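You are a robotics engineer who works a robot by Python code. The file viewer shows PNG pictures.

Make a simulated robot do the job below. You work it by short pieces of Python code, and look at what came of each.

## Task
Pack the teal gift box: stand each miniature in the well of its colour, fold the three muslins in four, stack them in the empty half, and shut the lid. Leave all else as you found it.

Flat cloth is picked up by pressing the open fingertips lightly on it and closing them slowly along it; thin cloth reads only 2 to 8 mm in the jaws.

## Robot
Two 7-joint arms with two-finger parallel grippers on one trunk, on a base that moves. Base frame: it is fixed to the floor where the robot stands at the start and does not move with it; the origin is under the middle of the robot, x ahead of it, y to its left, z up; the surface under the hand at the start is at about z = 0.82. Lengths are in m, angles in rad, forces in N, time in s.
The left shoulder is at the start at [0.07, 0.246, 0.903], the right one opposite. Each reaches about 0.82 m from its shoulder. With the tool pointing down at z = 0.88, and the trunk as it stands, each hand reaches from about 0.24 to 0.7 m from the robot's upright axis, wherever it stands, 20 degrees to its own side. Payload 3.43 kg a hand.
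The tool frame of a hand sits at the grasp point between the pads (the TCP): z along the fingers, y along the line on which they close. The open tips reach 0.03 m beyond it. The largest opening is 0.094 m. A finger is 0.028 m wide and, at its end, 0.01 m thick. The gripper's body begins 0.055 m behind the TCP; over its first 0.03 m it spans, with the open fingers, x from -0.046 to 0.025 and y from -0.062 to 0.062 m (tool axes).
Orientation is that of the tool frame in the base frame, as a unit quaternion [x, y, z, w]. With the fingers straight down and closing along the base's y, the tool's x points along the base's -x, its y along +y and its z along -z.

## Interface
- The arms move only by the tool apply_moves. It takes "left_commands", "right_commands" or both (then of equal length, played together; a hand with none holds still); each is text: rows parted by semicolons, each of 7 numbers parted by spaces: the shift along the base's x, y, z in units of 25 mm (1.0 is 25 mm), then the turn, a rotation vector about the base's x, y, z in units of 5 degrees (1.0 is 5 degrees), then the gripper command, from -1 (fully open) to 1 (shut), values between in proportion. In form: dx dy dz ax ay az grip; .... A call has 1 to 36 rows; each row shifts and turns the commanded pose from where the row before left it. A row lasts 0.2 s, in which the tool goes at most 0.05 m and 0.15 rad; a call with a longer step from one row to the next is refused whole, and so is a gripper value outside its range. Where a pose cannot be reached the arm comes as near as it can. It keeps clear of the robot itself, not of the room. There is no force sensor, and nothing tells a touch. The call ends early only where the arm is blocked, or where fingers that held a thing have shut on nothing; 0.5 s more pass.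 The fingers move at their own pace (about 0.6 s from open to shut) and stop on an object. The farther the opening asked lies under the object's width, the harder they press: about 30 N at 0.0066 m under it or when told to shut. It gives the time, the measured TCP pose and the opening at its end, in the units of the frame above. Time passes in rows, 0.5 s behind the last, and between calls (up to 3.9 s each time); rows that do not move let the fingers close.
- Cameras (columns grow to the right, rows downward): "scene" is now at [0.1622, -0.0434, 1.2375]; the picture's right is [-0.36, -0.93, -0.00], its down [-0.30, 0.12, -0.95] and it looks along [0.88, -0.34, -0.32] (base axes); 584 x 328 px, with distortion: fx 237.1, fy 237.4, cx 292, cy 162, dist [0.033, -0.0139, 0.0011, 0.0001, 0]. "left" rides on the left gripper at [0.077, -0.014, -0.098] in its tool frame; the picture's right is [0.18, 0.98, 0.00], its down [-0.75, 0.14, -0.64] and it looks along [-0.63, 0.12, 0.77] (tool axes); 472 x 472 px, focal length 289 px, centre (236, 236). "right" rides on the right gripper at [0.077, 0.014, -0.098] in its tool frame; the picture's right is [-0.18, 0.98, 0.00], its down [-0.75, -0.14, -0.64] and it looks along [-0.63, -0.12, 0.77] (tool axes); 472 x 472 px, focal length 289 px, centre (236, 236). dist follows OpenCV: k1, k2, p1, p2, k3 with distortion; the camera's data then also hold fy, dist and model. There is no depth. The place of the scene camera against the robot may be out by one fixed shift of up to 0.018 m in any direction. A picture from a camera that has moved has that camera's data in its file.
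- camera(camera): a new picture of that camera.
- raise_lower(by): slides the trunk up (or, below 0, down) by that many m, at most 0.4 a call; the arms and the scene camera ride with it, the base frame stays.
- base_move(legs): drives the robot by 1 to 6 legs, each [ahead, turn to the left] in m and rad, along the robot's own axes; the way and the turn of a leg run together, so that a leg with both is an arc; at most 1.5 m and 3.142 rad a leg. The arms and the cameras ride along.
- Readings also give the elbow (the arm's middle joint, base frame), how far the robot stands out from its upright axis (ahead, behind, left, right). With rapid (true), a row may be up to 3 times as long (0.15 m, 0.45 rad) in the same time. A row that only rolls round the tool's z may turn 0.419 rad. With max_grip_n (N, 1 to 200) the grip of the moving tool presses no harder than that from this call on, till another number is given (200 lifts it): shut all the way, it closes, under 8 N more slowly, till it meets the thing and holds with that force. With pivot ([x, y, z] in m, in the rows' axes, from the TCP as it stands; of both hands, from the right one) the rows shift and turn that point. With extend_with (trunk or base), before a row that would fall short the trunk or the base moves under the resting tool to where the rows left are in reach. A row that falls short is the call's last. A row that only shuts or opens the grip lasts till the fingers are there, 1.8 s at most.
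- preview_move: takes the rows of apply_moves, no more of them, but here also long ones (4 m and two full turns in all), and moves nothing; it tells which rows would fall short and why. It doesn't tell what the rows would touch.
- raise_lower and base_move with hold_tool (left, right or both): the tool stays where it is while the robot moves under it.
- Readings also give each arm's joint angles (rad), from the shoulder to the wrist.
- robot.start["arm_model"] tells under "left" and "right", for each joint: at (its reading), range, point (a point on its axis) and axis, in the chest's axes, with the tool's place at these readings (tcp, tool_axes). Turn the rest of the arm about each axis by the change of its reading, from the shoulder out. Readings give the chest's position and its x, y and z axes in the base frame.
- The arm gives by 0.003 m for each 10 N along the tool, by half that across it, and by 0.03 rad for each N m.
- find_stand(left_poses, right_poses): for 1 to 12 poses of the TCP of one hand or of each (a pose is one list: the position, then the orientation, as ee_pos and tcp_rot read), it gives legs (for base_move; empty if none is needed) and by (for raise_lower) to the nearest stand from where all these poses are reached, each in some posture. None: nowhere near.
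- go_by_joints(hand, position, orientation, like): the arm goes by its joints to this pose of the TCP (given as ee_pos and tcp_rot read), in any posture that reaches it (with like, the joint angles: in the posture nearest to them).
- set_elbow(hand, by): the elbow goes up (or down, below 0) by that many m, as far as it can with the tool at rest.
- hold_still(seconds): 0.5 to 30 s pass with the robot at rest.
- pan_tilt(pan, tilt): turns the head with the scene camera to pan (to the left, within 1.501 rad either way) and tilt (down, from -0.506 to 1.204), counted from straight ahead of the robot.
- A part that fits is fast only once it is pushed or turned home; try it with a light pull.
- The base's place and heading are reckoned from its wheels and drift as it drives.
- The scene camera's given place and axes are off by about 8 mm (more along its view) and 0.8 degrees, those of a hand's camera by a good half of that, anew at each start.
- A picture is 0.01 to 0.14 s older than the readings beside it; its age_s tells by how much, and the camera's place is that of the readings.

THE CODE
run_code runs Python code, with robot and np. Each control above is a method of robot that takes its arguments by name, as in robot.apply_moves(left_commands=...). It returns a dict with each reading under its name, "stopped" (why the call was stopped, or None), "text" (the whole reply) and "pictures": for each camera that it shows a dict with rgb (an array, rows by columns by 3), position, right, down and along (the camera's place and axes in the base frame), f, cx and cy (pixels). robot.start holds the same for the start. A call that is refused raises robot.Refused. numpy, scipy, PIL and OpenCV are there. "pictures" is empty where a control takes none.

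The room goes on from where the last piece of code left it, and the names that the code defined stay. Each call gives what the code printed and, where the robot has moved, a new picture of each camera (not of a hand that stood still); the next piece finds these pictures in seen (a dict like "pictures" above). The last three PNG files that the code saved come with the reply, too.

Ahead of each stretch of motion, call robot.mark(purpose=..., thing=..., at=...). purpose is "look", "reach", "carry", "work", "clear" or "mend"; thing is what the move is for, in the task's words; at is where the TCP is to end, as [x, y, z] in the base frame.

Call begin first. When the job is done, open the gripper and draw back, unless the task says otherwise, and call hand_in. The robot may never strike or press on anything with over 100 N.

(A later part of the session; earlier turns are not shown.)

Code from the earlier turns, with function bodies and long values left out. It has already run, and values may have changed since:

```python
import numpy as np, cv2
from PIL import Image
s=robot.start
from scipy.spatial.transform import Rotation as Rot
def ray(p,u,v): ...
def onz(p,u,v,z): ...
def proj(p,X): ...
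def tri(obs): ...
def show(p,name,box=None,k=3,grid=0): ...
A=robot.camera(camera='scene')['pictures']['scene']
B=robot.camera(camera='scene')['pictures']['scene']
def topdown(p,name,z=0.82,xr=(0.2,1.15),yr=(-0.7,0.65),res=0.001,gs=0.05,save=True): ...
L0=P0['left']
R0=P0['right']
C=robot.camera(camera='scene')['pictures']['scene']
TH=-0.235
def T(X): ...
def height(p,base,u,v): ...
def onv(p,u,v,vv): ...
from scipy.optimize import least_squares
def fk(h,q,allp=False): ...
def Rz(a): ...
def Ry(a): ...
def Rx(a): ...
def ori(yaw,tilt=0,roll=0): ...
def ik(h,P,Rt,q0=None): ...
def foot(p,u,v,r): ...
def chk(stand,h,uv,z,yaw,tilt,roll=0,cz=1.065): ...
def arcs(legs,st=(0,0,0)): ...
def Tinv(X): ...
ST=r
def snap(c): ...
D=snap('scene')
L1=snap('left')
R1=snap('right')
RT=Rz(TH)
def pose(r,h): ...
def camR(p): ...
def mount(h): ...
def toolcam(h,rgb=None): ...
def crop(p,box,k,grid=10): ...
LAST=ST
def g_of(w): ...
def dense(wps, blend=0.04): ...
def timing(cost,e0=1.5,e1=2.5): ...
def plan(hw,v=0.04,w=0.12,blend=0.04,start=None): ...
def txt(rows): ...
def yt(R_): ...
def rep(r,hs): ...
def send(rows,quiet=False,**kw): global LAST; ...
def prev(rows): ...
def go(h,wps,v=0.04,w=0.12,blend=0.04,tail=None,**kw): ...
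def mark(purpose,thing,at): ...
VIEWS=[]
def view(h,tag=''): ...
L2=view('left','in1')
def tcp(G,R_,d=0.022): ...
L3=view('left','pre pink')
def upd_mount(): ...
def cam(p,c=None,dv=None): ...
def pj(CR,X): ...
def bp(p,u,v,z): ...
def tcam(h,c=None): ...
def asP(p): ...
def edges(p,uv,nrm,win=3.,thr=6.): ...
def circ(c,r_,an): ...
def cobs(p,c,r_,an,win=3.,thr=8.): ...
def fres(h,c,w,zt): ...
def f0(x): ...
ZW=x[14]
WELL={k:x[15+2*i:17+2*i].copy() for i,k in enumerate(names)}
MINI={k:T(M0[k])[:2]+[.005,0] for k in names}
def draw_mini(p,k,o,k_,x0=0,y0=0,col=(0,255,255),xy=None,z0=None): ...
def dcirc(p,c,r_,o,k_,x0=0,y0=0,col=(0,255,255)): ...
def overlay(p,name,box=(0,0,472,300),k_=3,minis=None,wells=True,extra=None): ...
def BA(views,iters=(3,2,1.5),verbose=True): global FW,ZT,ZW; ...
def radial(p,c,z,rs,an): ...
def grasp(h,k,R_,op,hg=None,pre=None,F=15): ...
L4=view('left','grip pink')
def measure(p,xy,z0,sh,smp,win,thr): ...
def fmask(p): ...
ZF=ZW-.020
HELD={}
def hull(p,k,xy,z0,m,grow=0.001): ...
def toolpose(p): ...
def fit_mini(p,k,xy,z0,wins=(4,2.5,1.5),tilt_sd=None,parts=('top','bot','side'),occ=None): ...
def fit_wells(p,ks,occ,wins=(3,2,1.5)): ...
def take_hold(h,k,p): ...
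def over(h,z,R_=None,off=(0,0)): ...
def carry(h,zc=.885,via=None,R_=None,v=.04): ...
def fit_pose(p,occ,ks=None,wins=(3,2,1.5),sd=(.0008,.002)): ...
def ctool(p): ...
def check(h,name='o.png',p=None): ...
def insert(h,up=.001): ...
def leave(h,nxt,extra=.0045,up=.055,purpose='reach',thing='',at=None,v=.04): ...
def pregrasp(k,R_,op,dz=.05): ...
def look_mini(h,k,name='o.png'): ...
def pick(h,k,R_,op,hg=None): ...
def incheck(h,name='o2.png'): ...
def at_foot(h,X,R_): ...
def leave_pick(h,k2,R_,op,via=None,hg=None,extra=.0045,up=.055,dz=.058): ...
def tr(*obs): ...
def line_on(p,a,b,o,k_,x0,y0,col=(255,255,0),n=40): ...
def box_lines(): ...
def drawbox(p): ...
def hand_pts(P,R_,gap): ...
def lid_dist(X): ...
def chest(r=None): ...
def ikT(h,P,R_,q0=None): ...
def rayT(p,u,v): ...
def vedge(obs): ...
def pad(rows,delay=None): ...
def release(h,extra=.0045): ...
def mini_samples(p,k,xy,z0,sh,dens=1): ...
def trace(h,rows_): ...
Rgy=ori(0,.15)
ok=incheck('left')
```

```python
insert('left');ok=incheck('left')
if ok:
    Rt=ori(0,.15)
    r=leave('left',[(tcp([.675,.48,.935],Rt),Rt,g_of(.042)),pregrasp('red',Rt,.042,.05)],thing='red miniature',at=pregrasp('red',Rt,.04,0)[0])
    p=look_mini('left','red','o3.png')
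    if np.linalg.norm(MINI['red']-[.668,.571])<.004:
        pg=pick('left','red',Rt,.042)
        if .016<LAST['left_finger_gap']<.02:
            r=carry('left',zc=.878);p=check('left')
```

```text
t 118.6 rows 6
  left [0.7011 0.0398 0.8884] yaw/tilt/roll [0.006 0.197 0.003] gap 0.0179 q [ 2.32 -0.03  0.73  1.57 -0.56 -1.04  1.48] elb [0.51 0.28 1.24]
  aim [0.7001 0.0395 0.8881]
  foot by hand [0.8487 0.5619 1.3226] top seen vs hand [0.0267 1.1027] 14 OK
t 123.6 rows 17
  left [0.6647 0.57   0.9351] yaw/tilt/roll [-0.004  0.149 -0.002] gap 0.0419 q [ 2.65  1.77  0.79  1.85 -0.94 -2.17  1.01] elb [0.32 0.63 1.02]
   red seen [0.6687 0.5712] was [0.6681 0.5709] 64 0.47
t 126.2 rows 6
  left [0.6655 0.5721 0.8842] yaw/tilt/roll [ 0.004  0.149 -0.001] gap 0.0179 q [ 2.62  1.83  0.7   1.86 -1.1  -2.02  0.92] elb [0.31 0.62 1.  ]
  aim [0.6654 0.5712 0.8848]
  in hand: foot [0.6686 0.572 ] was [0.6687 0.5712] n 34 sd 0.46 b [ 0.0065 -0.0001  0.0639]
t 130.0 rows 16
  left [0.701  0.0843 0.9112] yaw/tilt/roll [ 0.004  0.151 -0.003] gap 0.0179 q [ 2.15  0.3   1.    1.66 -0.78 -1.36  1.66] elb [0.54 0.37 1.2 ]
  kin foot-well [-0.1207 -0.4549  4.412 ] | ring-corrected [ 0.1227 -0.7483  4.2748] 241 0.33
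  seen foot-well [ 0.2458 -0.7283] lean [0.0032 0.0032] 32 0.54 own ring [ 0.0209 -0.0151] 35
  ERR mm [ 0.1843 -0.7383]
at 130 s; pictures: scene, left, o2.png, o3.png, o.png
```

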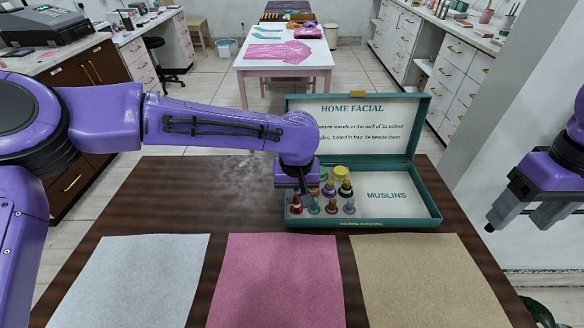

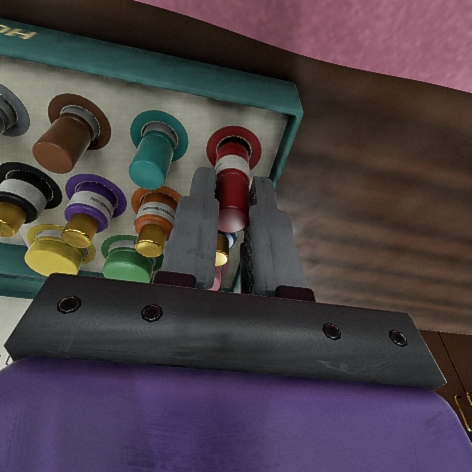

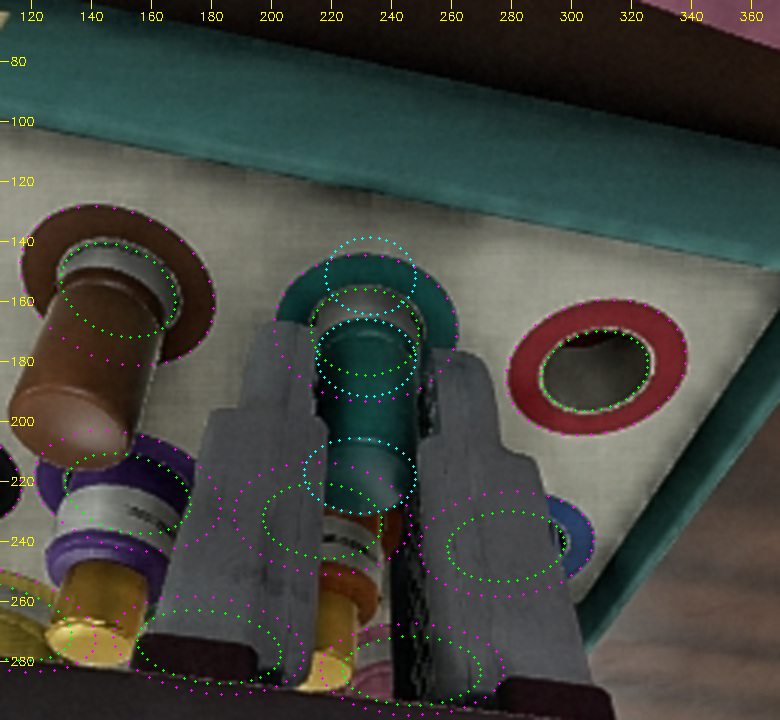

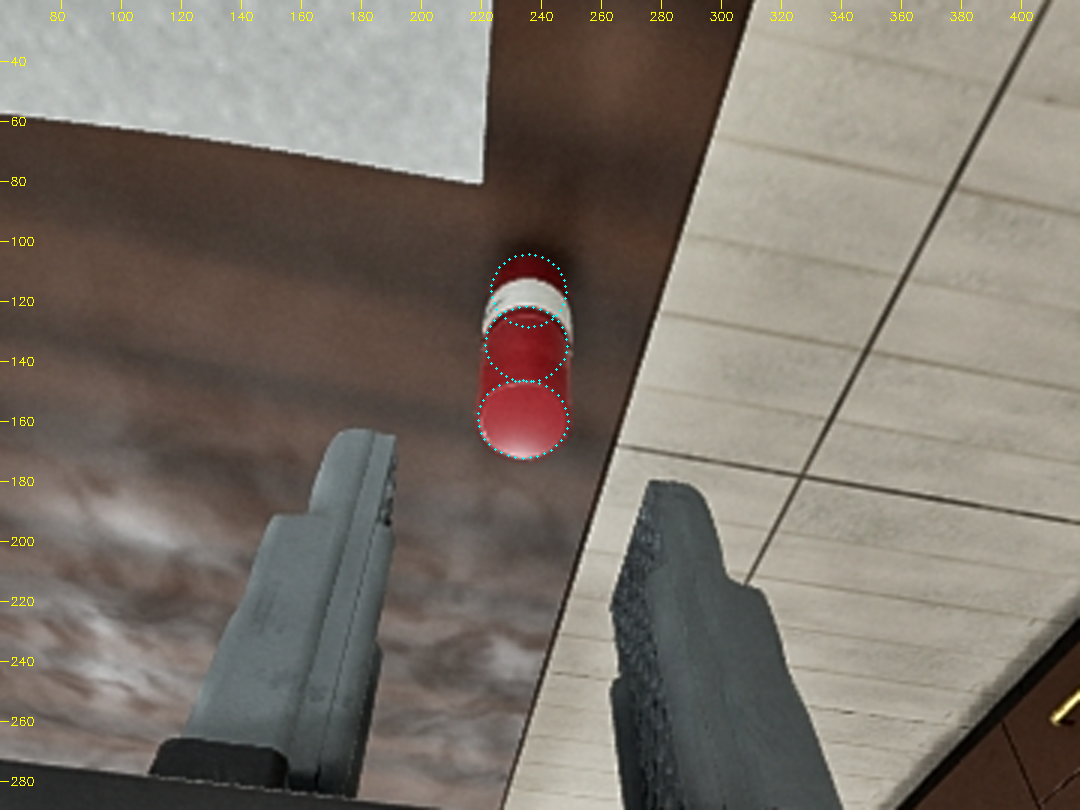

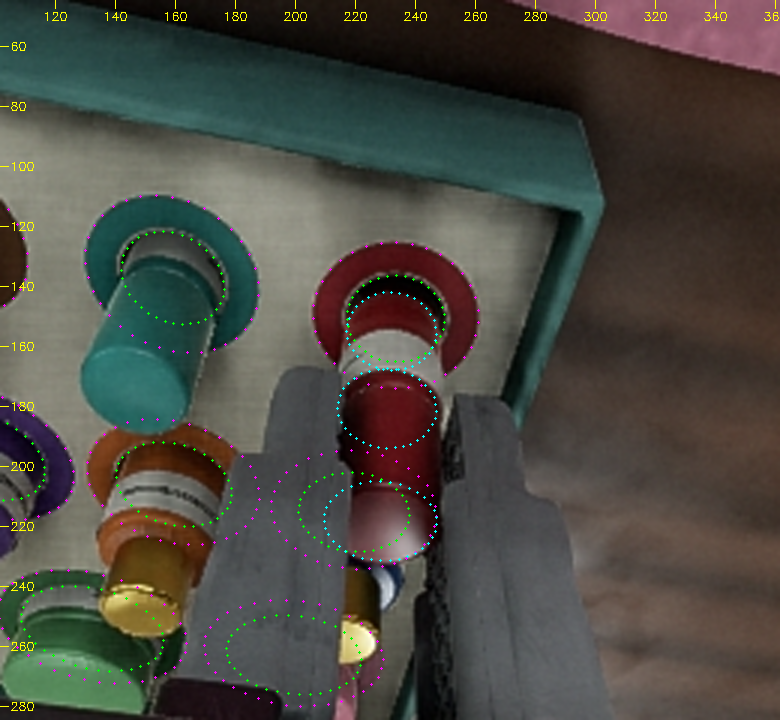

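```python
insert('left');ok=incheck('left')
def tdT(p,z=.821,ur=(.33,.95),vr=(-.40,.65),res=.001,gs=.05,label=True):
    us=np.arange(ur[1],ur[0],-res);vs=np.arange(vr[1],vr[0],-res);U,V=np.meshgrid(us,vs,indexing='ij')
    X=np.stack([U.ravel(),V.ravel(),np.full(U.size,z)],1)
    if 'hand' in p:
        CR=cam(p);uv=pj(CR,X);dep=(X-CR[0])@CR[1][:,2]
    else:
        q=p.get('fix',p);Xb=X@RT.T;uv=proj(q,Xb);Y=Xb-q['position'];dep=Y@q['along'];dep[np.abs(Y@q['right'])>1.6*dep]=-1;dep[np.abs(Y@q['down'])>1.2*dep]=-1
    uv[dep<=.01]=-10;uv=uv.reshape(U.shape+(2,)).astype(np.float32)
    o=cv2.remap(p['rgb'],uv[...,0],uv[...,1],cv2.INTER_CUBIC)
    if label:
        for u in np.arange(np.ceil(ur[0]/gs)*gs,ur[1],gs):
            r_=int(round((ur[1]-u)/res));cv2.putText(o,'%.2f'%u,(2,r_+4),0,.4,(255,255,0),1)
            for v in np.arange(np.ceil(vr[0]/gs)*gs,vr[1],gs): cv2.drawMarker(o,(int(round((vr[1]-v)/res)),r_),(255,255,0),cv2.MARKER_CROSS,5,1)
        for v in np.arange(np.ceil(vr[0]/gs)*gs,vr[1],gs): cv2.putText(o,'%.2f'%v,(int(round((vr[1]-v)/res))-16,12),0,.4,(255,255,0),1)
    return o
Image.fromarray(tdT(B,res=.0007)).save('a.png')
print([T(onz(B,u/3,v/3,.821))[:2] for u,v in[(292,508),(608,577),(762,370),(519,333),(654,590),(1053,697),(1100,431),(808,378),(1140,722),(1715,856),(1518,494),(1147,441)]])
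```

```text
t 131.6 rows 6
  left [0.7018 0.0849 0.8881] yaw/tilt/roll [ 0.003  0.152 -0.005] gap 0.0179 q [ 2.12  0.29  0.97  1.67 -0.83 -1.3   1.65] elb [0.54 0.37 1.2 ]
  aim [0.7008 0.0851 0.8876]
  foot by hand [0.6427 0.0795 1.6204] top seen vs hand [0.3322 0.0025] 13 OK
[array([0.3876, 0.5532]), array([0.3934, 0.2989]), array([0.6499, 0.2974]), array([0.6419, 0.5504]), array([0.3921, 0.264 ]), array([0.3869, 0.0047]), array([ 0.6452, -0.0066]), array([0.6497, 0.2523]), array([ 0.3852, -0.0433]), array([ 0.3922, -0.3101]), array([ 0.6549, -0.3057]), array([ 0.6425, -0.0438])]
at 132 s; pictures: scene, left, o2.png, a.png
```

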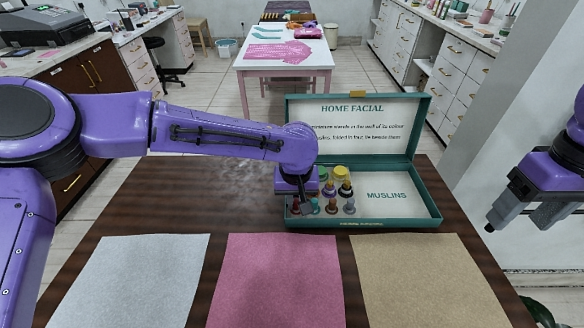

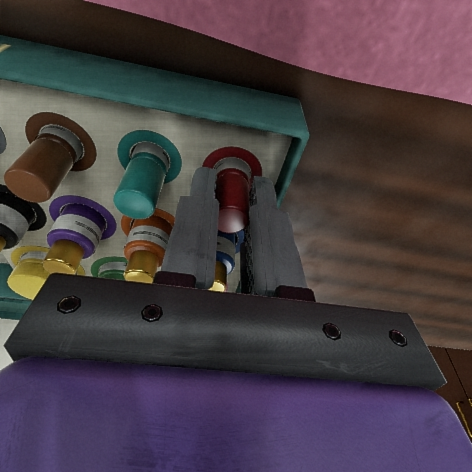

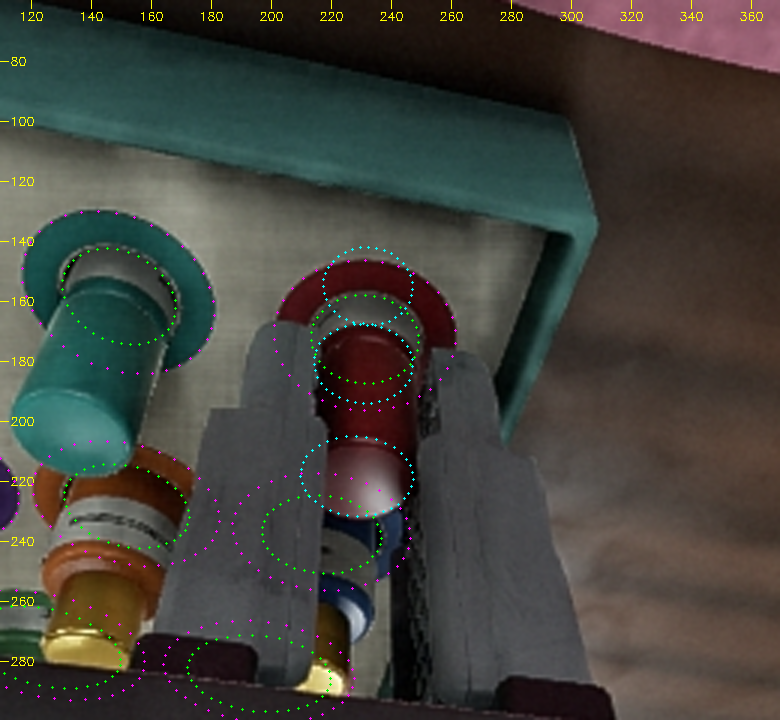

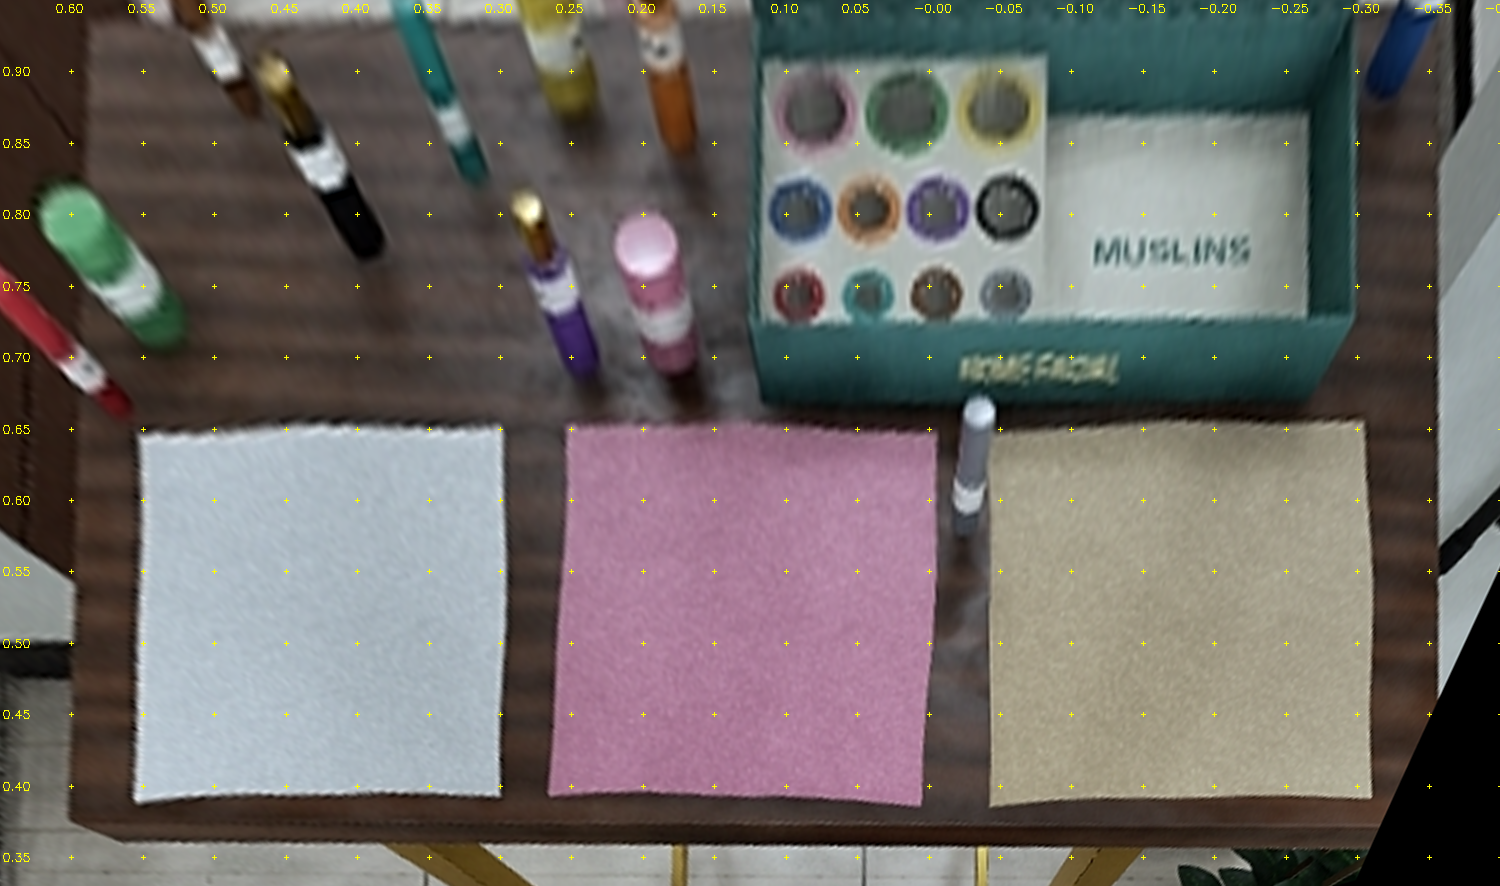

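```python
V={q['tag']:q for q in VIEWS}
L0['hand']='left';R0['hand']='right';L0['pose']=pose(s,'left');R0['pose']=pose(s,'right')
def corner(p,u,v,w=4):
    g=cv2.GaussianBlur(p['rgb'].astype(np.float32).mean(2),(0,0),.8)
    c=cv2.cornerSubPix(g,np.array([[[u,v]]],np.float32),(w,w),(-1,-1),(3,40,.01))[0,0]
    return (p,float(c[0]),float(c[1])) if np.hypot(c[0]-u,c[1]-v)<2.5 else (p,u,v)
print('pink FL',tr(corner(L2,368,19),corner(L3,381,31),corner(L4,419,88),corner(L1,307,58)))
print('white FR',tr(corner(L2,412.5,23),corner(L3,447,45.5),corner(L1,332.5,60)))
print('tan FL',tr(corner(V['pre grey'],229,178.5),corner(R1,391,88),corner(L1,132,42)))
print('pink FR',tr(corner(V['pre grey'],267.5,172),corner(R1,412,81),corner(L1,152,44)))
ZC=.8215
cor=[]
def hc(p,u,v): _,u,v=corner(p,u,v);return bp(p,u,v,ZC)
pNL=hc(L0,300,71);wNR=hc(L0,323,83);wNL=hc(L0,464,157);pFL=hc(L0,217,220);wFR=hc(L0,239,228);pFR=hc(L0,59,160);tFR=hc(R0,177,219);tNL=hc(R0,429,10);tFL=hc(L0,35,150)
print(np.array([pNL,wNR,wNL,pFL,wFR,pFR,tFR,tNL,tFL]))
for p_,lst in[(B,[(pNL,218,196.7),(wNR,202.7,192.3),(wNL,97.3,169.3),(pFL,269.3,126),(wFR,254,123.3),(pFR,366.7,143.7),(tFR,506,164.7),(tNL,380,240.7)]),
              (A,[(pNL,116,224.7),(wNR,94,228.3),(pFL,162,130),(wFR,143,132),(pFR,268.7,123.7),(tFR,379,113.3),(tNL,297.7,208)]),
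              (C,[(pNL,143,82.3),(wNR,123,82.7),(tNL,322.7,86.3)])]:
    for X,u,v in lst: _,u,v=corner(p_,u,v,3);cor.append((p_,s,X,u,v))
dpx={'pink':(896,526),'green':(958,526),'yellow':(1020,526),'blue':(888,577),'orange':(937,577),'purple':(987,577),'black':(1037,577),'red':(889,627),'teal':(942,627),'brown':(994,627),'grey':(1048,627)}
for k,(u,v) in dpx.items(): cor.append((D,ST,np.r_[WELL[k],ZW],(u+.5)/3-.5,(v+.5)/3-.5))
for X,u,v in[(hc(L3,381,31),229,232.7),(hc(L3,447,45.5),210,233.3),(hc(V['pre red'],220,80.7),101.3,236.7),(hc(V['pre grey'],267.5,172),334.7,235),(hc(R1,237.5,139.7),456.3,232.3)]:
    _,u,v=corner(D,u,v,3);cor.append((D,ST,X,u,v))
SC=np.zeros(9)
def sfix(p,r,x=None):
    x=SC if x is None else x;Rc=camR(p);Rb=np.array(r['chest axes']).T;Rn=Rc@Rot.from_rotvec(x[3:6]).as_matrix();q=dict(p);q.pop('fix',None)
    q.update(position=p['position']+Rc@x[:3]+Rb@x[6:9],right=Rn[:,0],down=Rn[:,1],along=Rn[:,2]);return q
def fs(x):
    return np.r_[np.concatenate([(proj(sfix(p_,r_,x),RT@X)[0]-[u,v])/.5 for p_,r_,X,u,v in cor]),x[:3]/.008,x[3:6]/.012,x[6:]/.01]
so=least_squares(fs,SC,x_scale=.001,loss='soft_l1');SC=so.x;print(SC,(so.fun[:-9]*.5).std(),np.abs(so.fun[:-9]*.5).max())
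def scene():
    p=snap('scene');p['fix']=sfix(p,LAST);return p
def sbp(p,u,v,z):
    o,d=ray(p['fix'],u,v);o=T(o);d=T(d);return o+d*(z-o[2])/d[2]
B['fix']=sfix(B,s);D['fix']=sfix(D,ST)
CL={}
for n_,px in{'white':[(292,508),(608,577),(762,370),(519,333)],'pink':[(654,590),(1053,697),(1100,431),(808,378)],'tan':[(1140,722),(1715,856),(1518,494),(1147,441)]}.items():
    CL[n_]=np.array([sbp(B,*corner(B,u/3,v/3,3)[1:],ZC)[:2] for u,v in px]);print(n_,CL[n_].ravel())
print(LAST['robot x, y, heading'],T(LAST['robot x, y, heading'][:2]),chest()[0])
```

```text
pink FL (array([0.652 , 0.2508, 0.8199]), [7.850499326381753e-05, 5.60601173954949e-05, 0.00011740197356812864, 7.320930177215114e-05])
white FR (array([0.6514, 0.296 , 0.8197]), [0.00023428622650691717, 2.9390252979092805e-05, 0.00021127422232287792])
tan FL (array([ 0.6456, -0.0419,  0.8188]), [0.000446255771210003, 0.0003737516898507657, 0.0002890189139462979])
pink FR (array([ 0.6458, -0.009 ,  0.818 ]), [0.0003213589924145605, 0.00027962353653107147, 7.713480103235328e-05])
[[ 0.3918  0.2579  0.8215]
 [ 0.3916  0.2911  0.8215]
 [ 0.3903  0.55    0.8215]
 [ 0.6517  0.2446  0.8215]
 [ 0.6512  0.2898  0.8215]
 [ 0.6407 -0.013   0.8215]
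 [ 0.6426 -0.3062  0.8215]
 [ 0.3805 -0.0492  0.8215]
 [ 0.6396 -0.0454  0.8215]]
[ 0.0034  0.0059 -0.0076  0.0186 -0.0036  0.0097  0.0013 -0.0058 -0.01  ] 0.4447756659331616 1.9169320725656007
white [0.3917 0.5505 0.3923 0.292  0.6534 0.2922 0.655  0.5526]
pink [ 0.3929  0.2578  0.3816 -0.0004  0.6443 -0.0121  0.6549  0.2452]
tan [ 0.3803 -0.0481  0.3832 -0.3066  0.6439 -0.3058  0.6375 -0.0511]
[0.2079, 0.0618, -0.359] [0.1878 0.1085] [0.1855 0.1044 1.0625]
at 132 s; pictures: none, as the robot has not moved
```

```python
def ikS(st,h,P,R_,q0,cz=1.0625):
    Rb=Rz(st[2]);q,e=ik(h,Rb.T@(np.array(P)-[st[0],st[1],cz]),Rb.T@R_,q0);pts=fk(h,q,True)[2];return q,e,pts
def tip(X,R_): return np.array(X,float)-.03*R_[:,2]
for name,sts in[('pink',[(.06,.12,0)]),('tan',[(.06,.12,-.45),(.06,.12,-.6)]),('white',[(.06,.12,.45),(.06,.12,.6)])]:
    c=CL[name]
    for st in sts:
        print(name,st)
        for h,far,near,sg in(('left',c[3],c[0],-1),('right',c[2],c[1],1)):
            q=np.array([2.3,.5,.7,1.6,-.6,-1.2,1.2])
            for X,tl in(([far[0]-.008,far[1]+sg*.035,.82],0),([(far[0]+near[0])/2,far[1]+sg*.035,.93],.3),([near[0],near[1]+sg*.035,.835],.6)):
                R_=ori(0,tl);q,e,pts=ikS(st,h,tip(X,R_),R_,q);print('  ',h,q.round(2),round(e,4),'elb',pts[3].round(2),'wr',pts[5].round(2))
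```

```text
pink (0.06, 0.12, 0)
   left [ 2.01  0.19  0.78  1.25 -0.5  -1.33  1.1 ] 0.0 elb [0.34 0.28 0.1 ] wr [ 0.59  0.09 -0.02]
   left [ 2.58  0.42  0.79  2.07 -0.81 -1.11  1.54] 0.0 elb [0.23 0.35 0.22] wr [0.4  0.09 0.08]
   left [ 1.74  0.54  1.28  2.49 -1.41 -2.02  2.68] 0.0412 elb [0.33 0.37 0.04] wr [ 0.24  0.06 -0.05]
   right [ 2.04  0.22  0.77  1.33 -0.52 -1.3   1.11] 0.0 elb [ 0.34 -0.29  0.11] wr [ 0.58 -0.1  -0.02]
   right [ 2.63  0.43  0.77  2.12 -0.81 -1.08  1.53] 0.0 elb [ 0.22 -0.35  0.23] wr [ 0.39 -0.1   0.08]
   right [ 1.78  0.44  1.26  2.49 -1.38 -2.02  2.79] 0.0367 elb [ 0.34 -0.34  0.05] wr [ 0.22 -0.04 -0.05]
tan (0.06, 0.12, -0.45)
   left [ 1.98  0.05  0.73  1.1  -0.38 -1.35  1.51] 0.0 elb [0.34 0.24 0.1 ] wr [ 0.6   0.06 -0.02]
   left [ 2.53 -0.01  0.8   1.7  -0.51 -1.2   1.93] 0.0 elb [0.25 0.22 0.23] wr [ 0.44 -0.02  0.08]
   left [ 2.57 -0.38  1.    1.96 -0.9  -1.14  2.72] 0.0 elb [0.22 0.12 0.21] wr [ 0.26 -0.1  -0.05]
   right [ 1.59 -0.14  0.99  0.19 -0.45 -1.76  0.4 ] 0.0065 elb [ 0.35 -0.18 -0.01] wr [ 0.68 -0.1  -0.02]
   right [ 1.72 -0.11  1.77  0.05 -0.78 -2.34  0.59] 0.1198 elb [ 0.35 -0.19  0.05] wr [ 0.68 -0.16  0.1 ]
   right [ 1.46  0.12  2.55  0.05 -1.28 -2.36  0.23] 0.2531 elb [ 0.36 -0.26 -0.01] wr [ 0.69 -0.31 -0.05]
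tan (0.06, 0.12, -0.6)
   left [ 2.1   0.27  0.63  1.35 -0.44 -1.24  1.55] 0.0 elb [0.33 0.31 0.12] wr [ 0.59  0.15 -0.02]
   left [ 2.62  0.13  0.7   1.86 -0.55 -1.17  2.  ] 0.0 elb [0.23 0.26 0.24] wr [0.43 0.05 0.08]
   left [ 2.71 -0.38  0.91  2.08 -0.8  -0.99  2.69] 0.0 elb [0.19 0.12 0.23] wr [ 0.28 -0.06 -0.05]
   right [ 1.59 -0.29  0.96  0.19 -0.48 -1.63  0.34] 0.0343 elb [ 0.34 -0.14 -0.01] wr [ 0.65 -0.01 -0.02]
   right [ 1.73 -0.26  1.58  0.05 -0.68 -2.18  0.48] 0.092 elb [ 0.34 -0.14  0.04] wr [ 0.66 -0.07  0.1 ]
   right [ 1.48 -0.07  2.53  0.05 -1.39 -2.23  0.19] 0.2262 elb [ 0.36 -0.21 -0.  ] wr [ 0.69 -0.19 -0.04]
white (0.06, 0.12, 0.45)
   left [ 1.58 -0.13  1.08  0.19 -0.56 -1.73  0.38] 0.0155 elb [ 0.35  0.18 -0.01] wr [ 0.68  0.11 -0.02]
   left [ 1.74 -0.1   1.22  0.05 -0.27 -2.27  0.53] 0.1114 elb [0.35 0.19 0.04] wr [0.68 0.16 0.1 ]
   left [ 1.5   0.12  1.18  0.05  0.01 -2.28  0.18] 0.2463 elb [ 0.36  0.25 -0.03] wr [ 0.69  0.31 -0.05]
   right [ 1.94  0.04  0.74  1.   -0.37 -1.4   1.48] 0.0 elb [ 0.35 -0.24  0.08] wr [ 0.62 -0.07 -0.02]
   right [ 2.5   0.    0.79  1.66 -0.53 -1.21  1.91] 0.0 elb [ 0.26 -0.23  0.22] wr [0.45 0.01 0.08]
   right [ 2.56 -0.38  0.97  1.94 -0.91 -1.12  2.68] 0.0 elb [ 0.23 -0.12  0.21] wr [ 0.28  0.1  -0.05]
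white (0.06, 0.12, 0.6)
   left [ 1.59 -0.28  1.03  0.19 -0.57 -1.6   0.33] 0.0435 elb [ 0.34  0.14 -0.01] wr [ 0.65  0.02 -0.02]
   left [ 1.74 -0.26  1.19  0.05 -0.32 -2.12  0.44] 0.0837 elb [0.34 0.15 0.04] wr [0.66 0.07 0.09]
   left [ 1.52 -0.06  1.18  0.05 -0.1  -2.15  0.14] 0.2193 elb [ 0.36  0.2  -0.03] wr [ 0.69  0.19 -0.04]
   right [ 2.07  0.27  0.64  1.27 -0.43 -1.28  1.52] 0.0 elb [ 0.33 -0.31  0.12] wr [ 0.6  -0.16 -0.02]
   right [ 2.59  0.14  0.68  1.83 -0.56 -1.18  1.97] 0.0 elb [ 0.24 -0.27  0.23] wr [ 0.45 -0.05  0.08]
   right [ 2.7  -0.37  0.87  2.06 -0.82 -0.98  2.67] 0.0 elb [ 0.2  -0.12  0.23] wr [ 0.29  0.05 -0.05]
at 132 s; pictures: none, as the robot has not moved
```

```python
up=release('left');go('left',up[:1]+[(up[1][0]+[-.01,.01,.0],up[1][1],up[1][2])])
mark('reach','stand for folding the pink muslin',[.56,.17,1.06])
LAST=robot.raise_lower(by=0.09);print(LAST['stopped'])
LAST=robot.base_move(legs=[[-0.148,0.124]]);print(LAST['stopped'],T(LAST['robot x, y, heading'][:2]),LAST['robot x, y, heading'][2]-TH)
LAST=robot.pan_tilt(pan=0,tilt=0.9);rep(LAST,['left','right'])
S1=scene();Image.fromarray(tdT(S1,res=.0007)).save('a.png')
pl=view('left','f0');pr=view('right','f0')
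Image.fromarray(np.hstack([tdT(pl,ur=(.35,.9),vr=(-.1,.4),res=.0007),tdT(pr,ur=(.35,.9),vr=(-.35,.15),res=.0007)])).save('b.png')
```

```text
t 133.6 rows 4
  left [0.6916 0.0954 0.9571] yaw/tilt/roll [ 0.004  0.151 -0.003] gap 0.023 q [ 2.25  0.36  1.03  1.7  -0.69 -1.44  1.66] elb [0.52 0.39 1.23]
None
None [0.0447 0.1152] -0.0050000000000000044
  left [0.5453 0.1648 1.0474] yaw/tilt/roll [ 0.126  0.153 -0.004] gap 0.023 q [ 2.25  0.36  1.03  1.7  -0.69 -1.45  1.66] elb [0.34 0.44 1.32]
  right [ 0.4587 -0.2139  1.12  ] yaw/tilt/roll [ 0.121 -0.004 -0.   ] gap 0.0598 q [ 2.19  1.29  1.35  1.99 -0.38 -2.35  1.48] elb [ 0.2  -0.4   1.21]
at 139 s; pictures: scene, right, left, a.png, b.png
```

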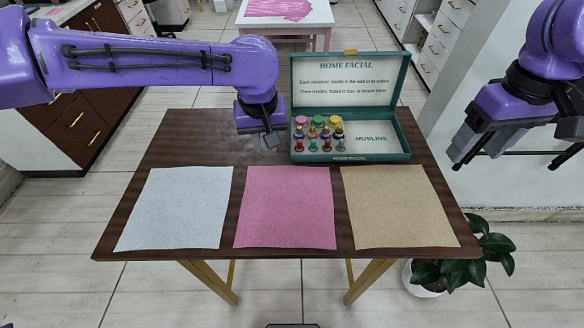

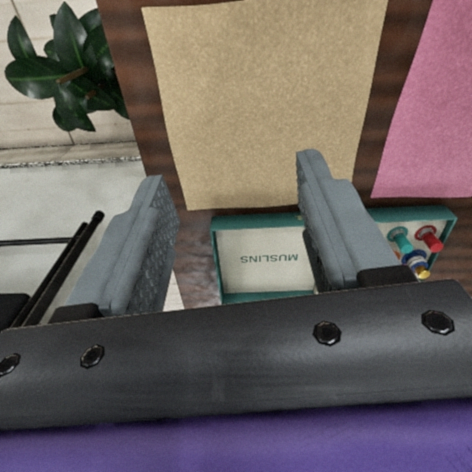

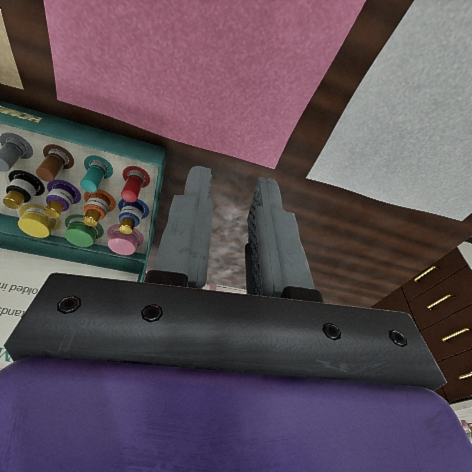

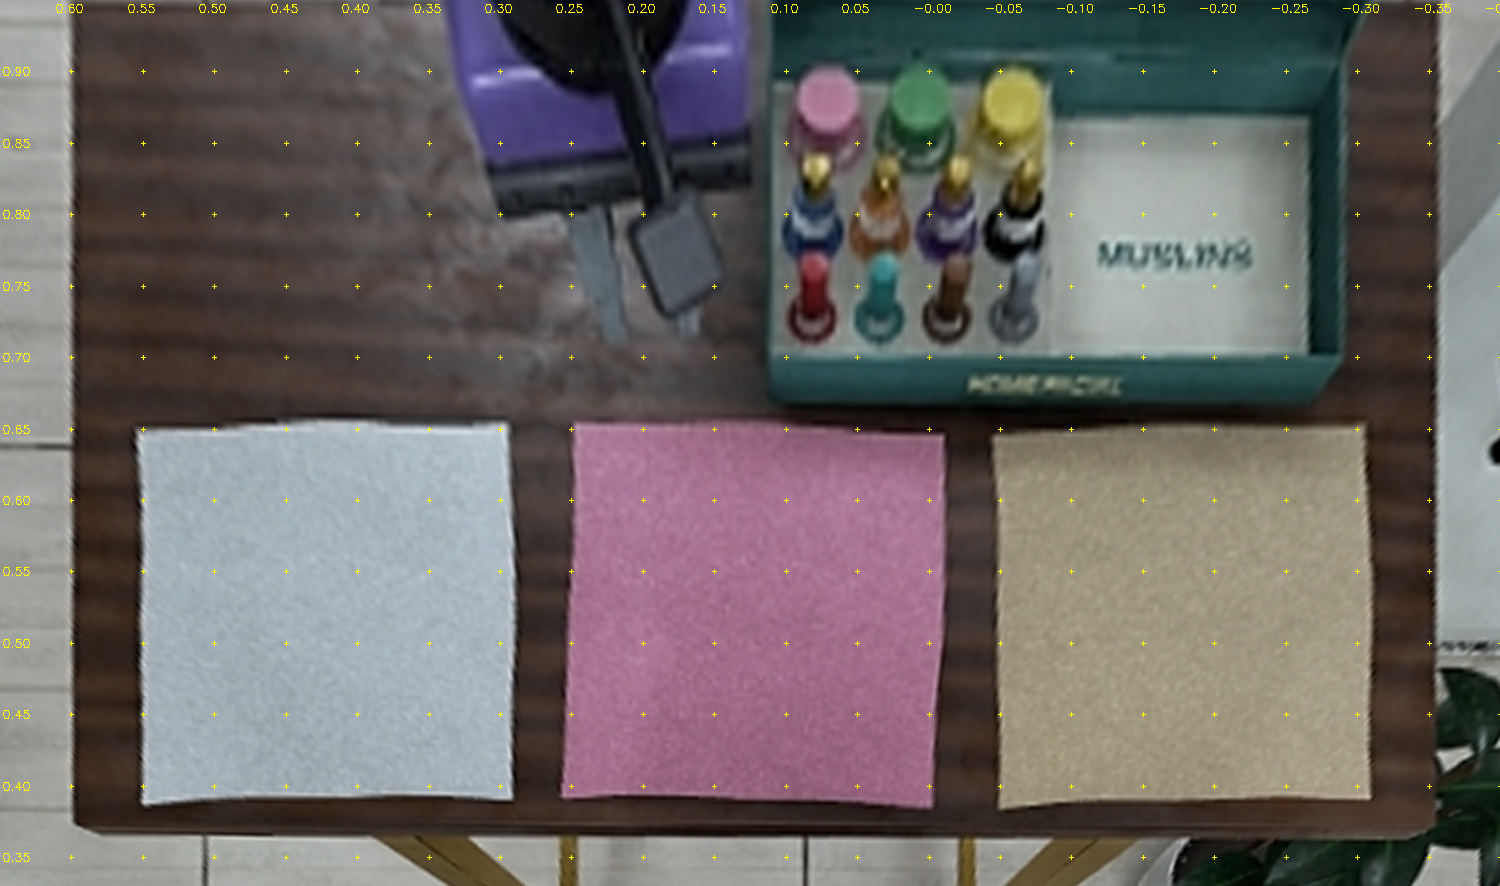

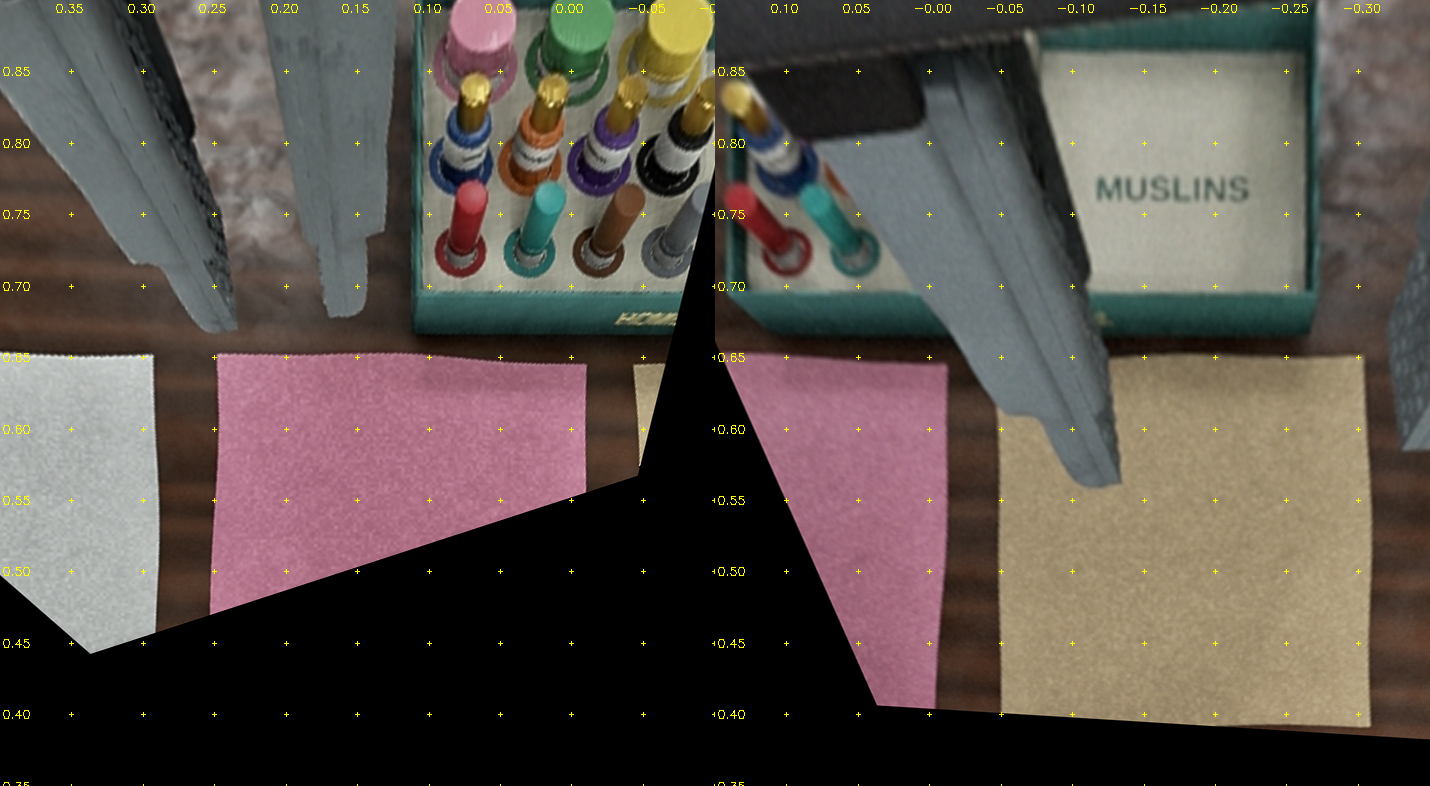

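```python
ZC=.8200
def cloth_quad(p,seed,z=ZC,res=.001,tol=28,name=None):
    ur=(.33,.9);vr=(-.40,.65);o=tdT(p,z,ur,vr,res,label=False);lab=cv2.cvtColor(cv2.GaussianBlur(o,(0,0),1),cv2.COLOR_RGB2LAB).astype(float)
    r_,c_=int((ur[1]-seed[0])/res),int((vr[1]-seed[1])/res);ref=lab[r_-8:r_+8,c_-8:c_+8].reshape(-1,3).mean(0)
    d=np.sqrt((((lab-ref)*[.6,1,1])**2).sum(2));n,l=cv2.connectedComponents(cv2.morphologyEx((d<tol).astype(np.uint8),cv2.MORPH_OPEN,np.ones((3,3),np.uint8)))
    m=l==l[r_,c_];rr,cc=np.nonzero(m);X=np.c_[ur[1]-rr*res,vr[1]-cc*res]
    return np.array([X[np.argmax(X@d_)] for d_ in([-1,1],[-1,-1],[1,-1],[1,1])]),m.sum()*res*res
for n_,sd in(('white',(.52,.42)),('pink',(.52,.12)),('tan',(.52,-.18))):
    q,a=cloth_quad(S1,sd);print(n_,q.ravel(),a)
NL,NR,FR,FL=np.array([.392,.257]),np.array([.385,-.002]),np.array([.645,-.011]),np.array([.653,.248])
ev=(FL-FR)/np.linalg.norm(FL-FR);eu=np.array([ev[1],-ev[0]]);yaw=np.arctan2(eu[1],eu[0]);print(yaw)
W0=.04;Rv=ori(yaw,0)
pin={'left':FL-eu*.007-ev*(.012+W0/2),'right':FR-eu*.007+ev*(.012+W0/2)}
g0=g_of(W0)
rows=plan({h:[(tip([*(pin[h]-eu*.012),.90],Rv),Rv,g0,.04),(tip([*pin[h],.86],Rv),Rv,g0,.02),(tip([*pin[h],.826],Rv),Rv,g0)] for h in pin})
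for h in rows: rows[h]+=[np.r_[0,0,-.004/.025,0,0,0,g0],np.r_[0,0,-.0025/.025,0,0,0,g0],np.r_[0,0,-.0015/.025,0,0,0,g0]]
print(prev(rows));mark('reach','far corners of the pink muslin',tip([*pin['left'],.818],Rv))
r=send(rows,max_grip_n=200);print(pin)
pl=view('left','press');pr=view('right','press')
Image.fromarray(np.hstack([crop(pl,(100,80,380,290),3),crop(pr,(100,80,380,290),3)])).save('a.png')
```

```text
white [0.389 0.551 0.392 0.293 0.655 0.298 0.649 0.553] 0.06756400000000001
pink [ 0.393  0.257  0.387 -0.002  0.646 -0.009  0.656  0.248] 0.068085
tan [ 0.386 -0.05   0.392 -0.309  0.652 -0.304  0.645 -0.048] 0.067304
-0.030878213388172
every row is in reach
t 142.4 rows 16
  left [0.6449 0.2158 0.852 ] yaw/tilt/roll [-0.032  0.     0.   ] gap 0.04 q [ 1.69  0.24  0.99  1.1  -0.81 -1.35  1.09] elb [0.4  0.4  1.17]
  right [0.6387 0.0218 0.8512] yaw/tilt/roll [-0.034  0.006  0.001] gap 0.0397 q [ 1.51  0.3   1.31  1.11 -1.05 -1.54  1.3 ] elb [ 0.4  -0.19  1.13]
{'left': array([0.645 , 0.2162]), 'right': array([0.639 , 0.0212])}
at 142 s; pictures: scene, right, left, a.png
```

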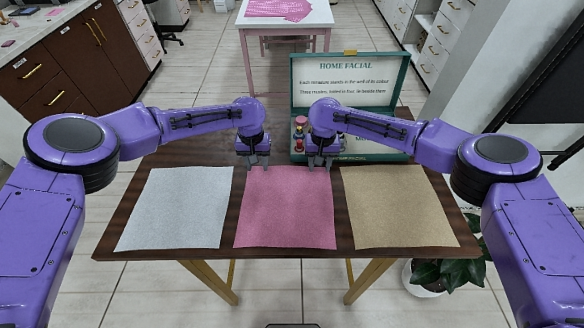

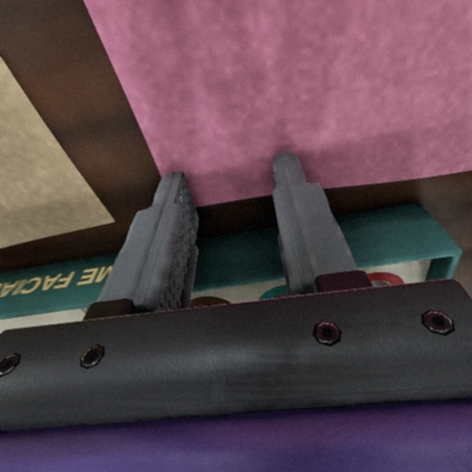

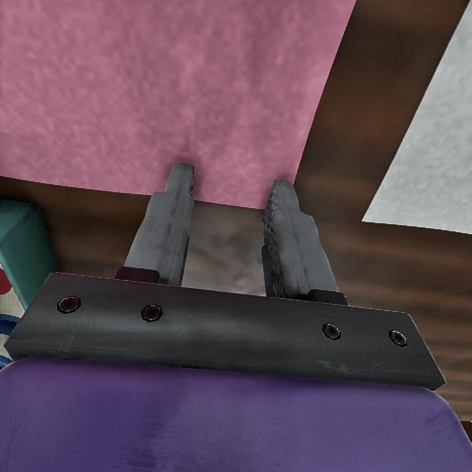

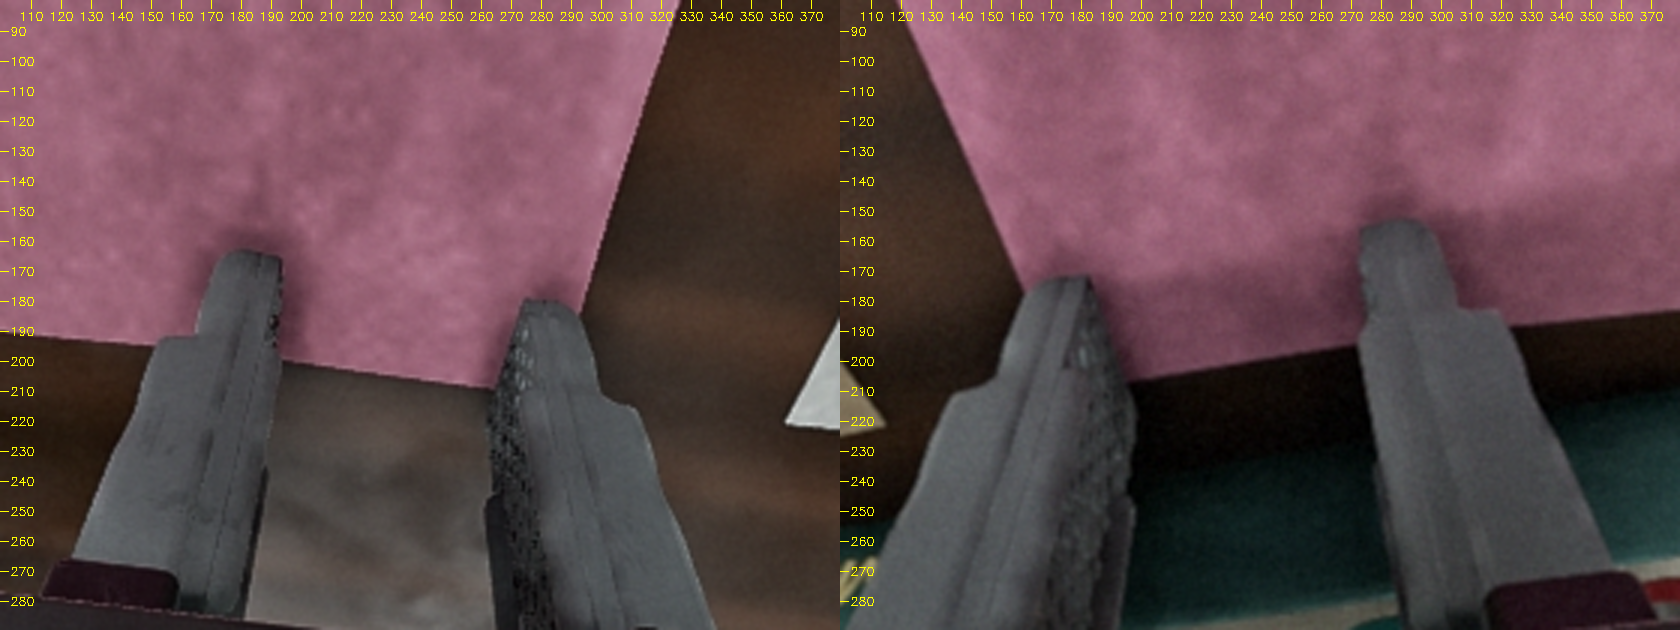

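```python
def pinch_rows(w0,w1,shift,n,dz=0.):
    ws=np.linspace(w0,w1,n+1)[1:]
    return [np.r_[RT@np.r_[np.array(shift)/n,dz if i==0 else 0]/.025,0,0,0,g_of(w)] for i,w in enumerate(ws)]
def pics(name='a.png',tag='',box=(60,20,420,290),k=2.4,hs=('left','right')):
    ps=[view(h,tag) for h in hs];Image.fromarray(np.hstack([crop(p,box,k,20) for p in ps])).save(name);return ps
mark('reach','pinch the far corners of the pink muslin',tip([*pin['left'],.82],Rv))
rows={'left':pinch_rows(W0,.02,-ev*.006,4),'right':pinch_rows(W0,.02,ev*.006,4)}
r=send(rows);ps=pics()
```

```text
t 143.8 rows 4
  left [0.6443 0.2113 0.852 ] yaw/tilt/roll [-0.034  0.     0.   ] gap 0.0189 q [ 1.69  0.23  0.99  1.09 -0.8  -1.35  1.09] elb [0.4  0.4  1.17]
  right [0.6387 0.0266 0.8512] yaw/tilt/roll [-0.034  0.002  0.002] gap 0.0195 q [ 1.5   0.29  1.34  1.1  -1.06 -1.56  1.31] elb [ 0.4  -0.19  1.12]
at 144 s; pictures: scene, right, left, a.png
```

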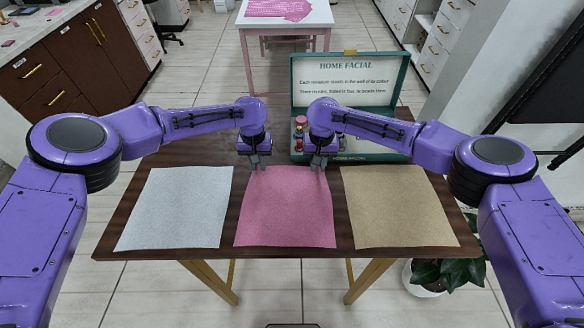

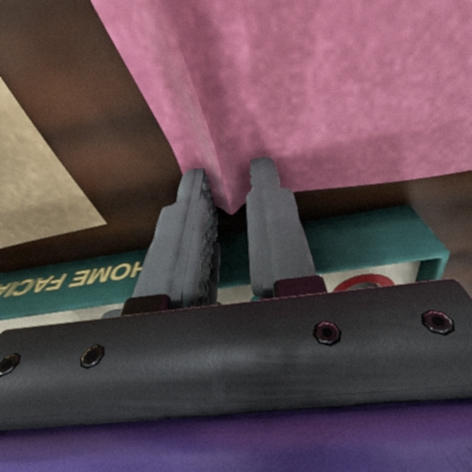

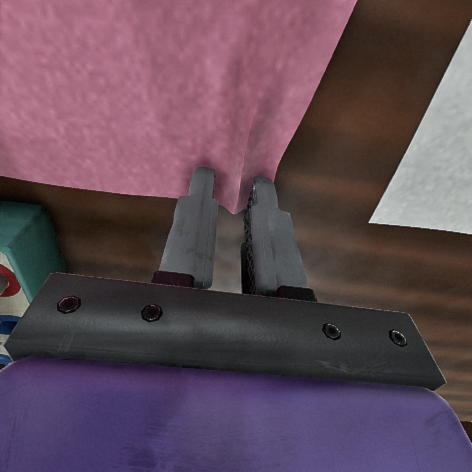

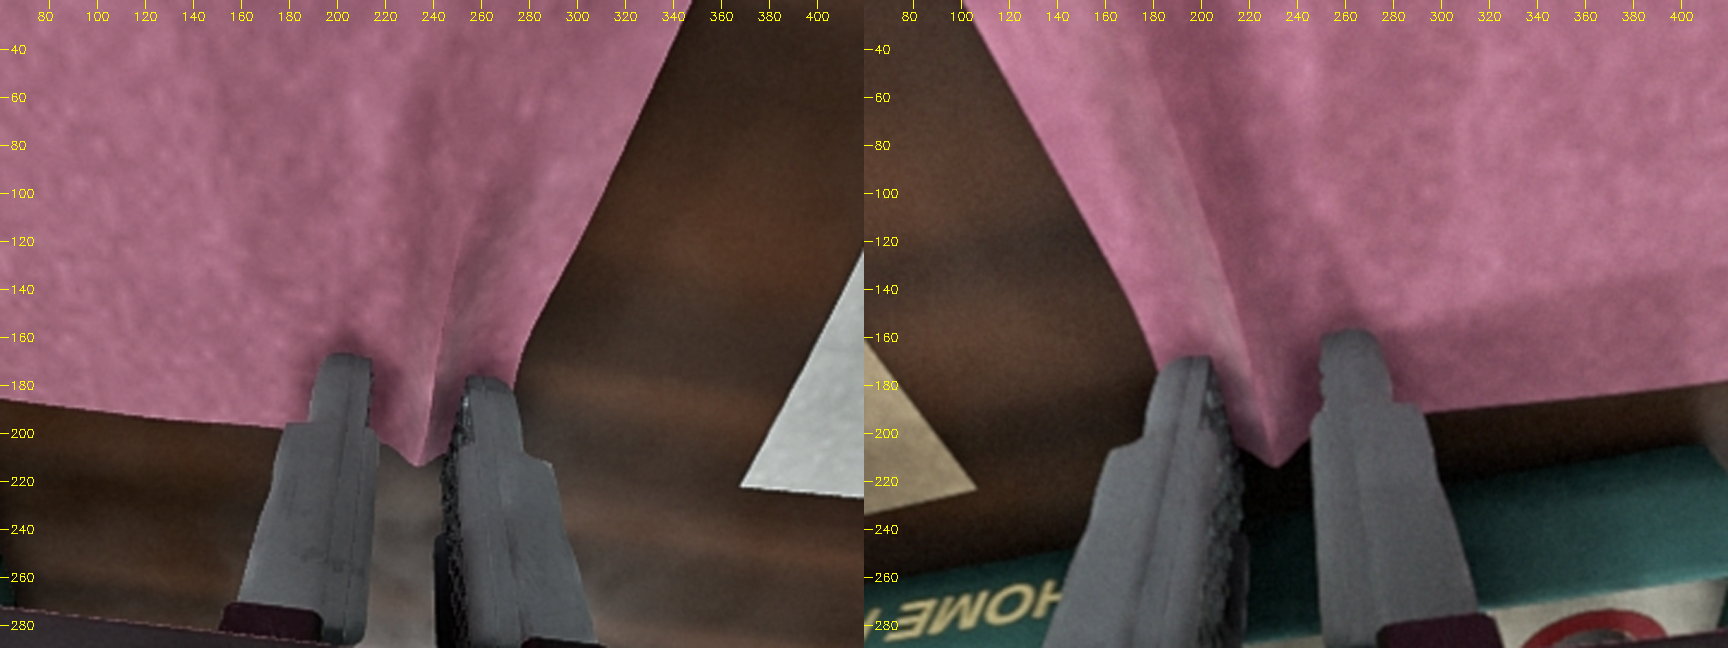

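```python
rows={'left':pinch_rows(.02,.010,-ev*.004,2)+[np.r_[RT@np.r_[-ev*.002,0]/.025,0,0,0,1],np.r_[np.zeros(6),1]],'right':pinch_rows(.02,.010,ev*.004,2)+[np.r_[RT@np.r_[ev*.002,0]/.025,0,0,0,1],np.r_[np.zeros(6),1]]}
r=send(rows)
def tippos(h): P,R_=pose(LAST,h);return P+.03*R_[:,2]
t0={h:tippos(h) for h in pin}
tgt={'left':NL+eu*.002-ev*.044,'right':NR+eu*.002+ev*.044}
print(t0,tgt)
def lerp(h,f,z): return np.r_[t0[h][:2]*(1-f)+tgt[h]*f,z]
rows=plan({h:[(tip(lerp(h,.05,.85),ori(yaw,.04)),ori(yaw,.04),1,.03),(tip(lerp(h,.30,.91),ori(yaw,.18)),ori(yaw,.18),1,.05),(tip(lerp(h,.5,.925),ori(yaw,.3)),ori(yaw,.3),1)] for h in pin},v=.022)
print(prev(rows));mark('work','fold the pink muslin in two',tip([*tgt['left'],.835],ori(yaw,.55)))
r=send(rows);print({h:tip(lerp(h,.5,.925),ori(yaw,.3)) for h in pin});ps=pics(box=(0,0,472,300),k=1.8)
S=scene();show(S,'b.png',box=(190,110,400,280),k=6)
```

```text
t 145.3 rows 4
  left [0.6439 0.2053 0.852 ] yaw/tilt/roll [-0.034  0.006  0.003] gap 0.0022 q [ 1.69  0.22  0.98  1.09 -0.8  -1.35  1.1 ] elb [0.4  0.4  1.17]
  right [0.6383 0.0329 0.8512] yaw/tilt/roll [-0.034  0.006  0.003] gap 0.0022 q [ 1.5   0.27  1.33  1.09 -1.06 -1.56  1.31] elb [ 0.4  -0.18  1.12]
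{'left': array([0.6441, 0.2053, 0.822 ]), 'right': array([0.6385, 0.033 , 0.8212])} {'left': array([0.3926, 0.213 ]), 'right': array([0.3884, 0.0419])}
every row is in reach
t 147.7 rows 10
  left [0.5102 0.2084 0.9494] yaw/tilt/roll [-0.029  0.292 -0.006] gap 0.0022 q [ 2.2   0.51  0.87  2.06 -1.23 -1.12  1.71] elb [0.34 0.48 1.29]
  right [0.5057 0.0378 0.9506] yaw/tilt/roll [-0.027  0.292 -0.004] gap 0.0022 q [ 1.82  0.6   1.26  2.03 -1.3  -1.54  1.94] elb [ 0.36 -0.27  1.21]
{'left': array([0.5095, 0.2094, 0.9537]), 'right': array([0.5045, 0.0377, 0.9537])}
at 148 s; pictures: scene, right, left, a.png, b.png
```

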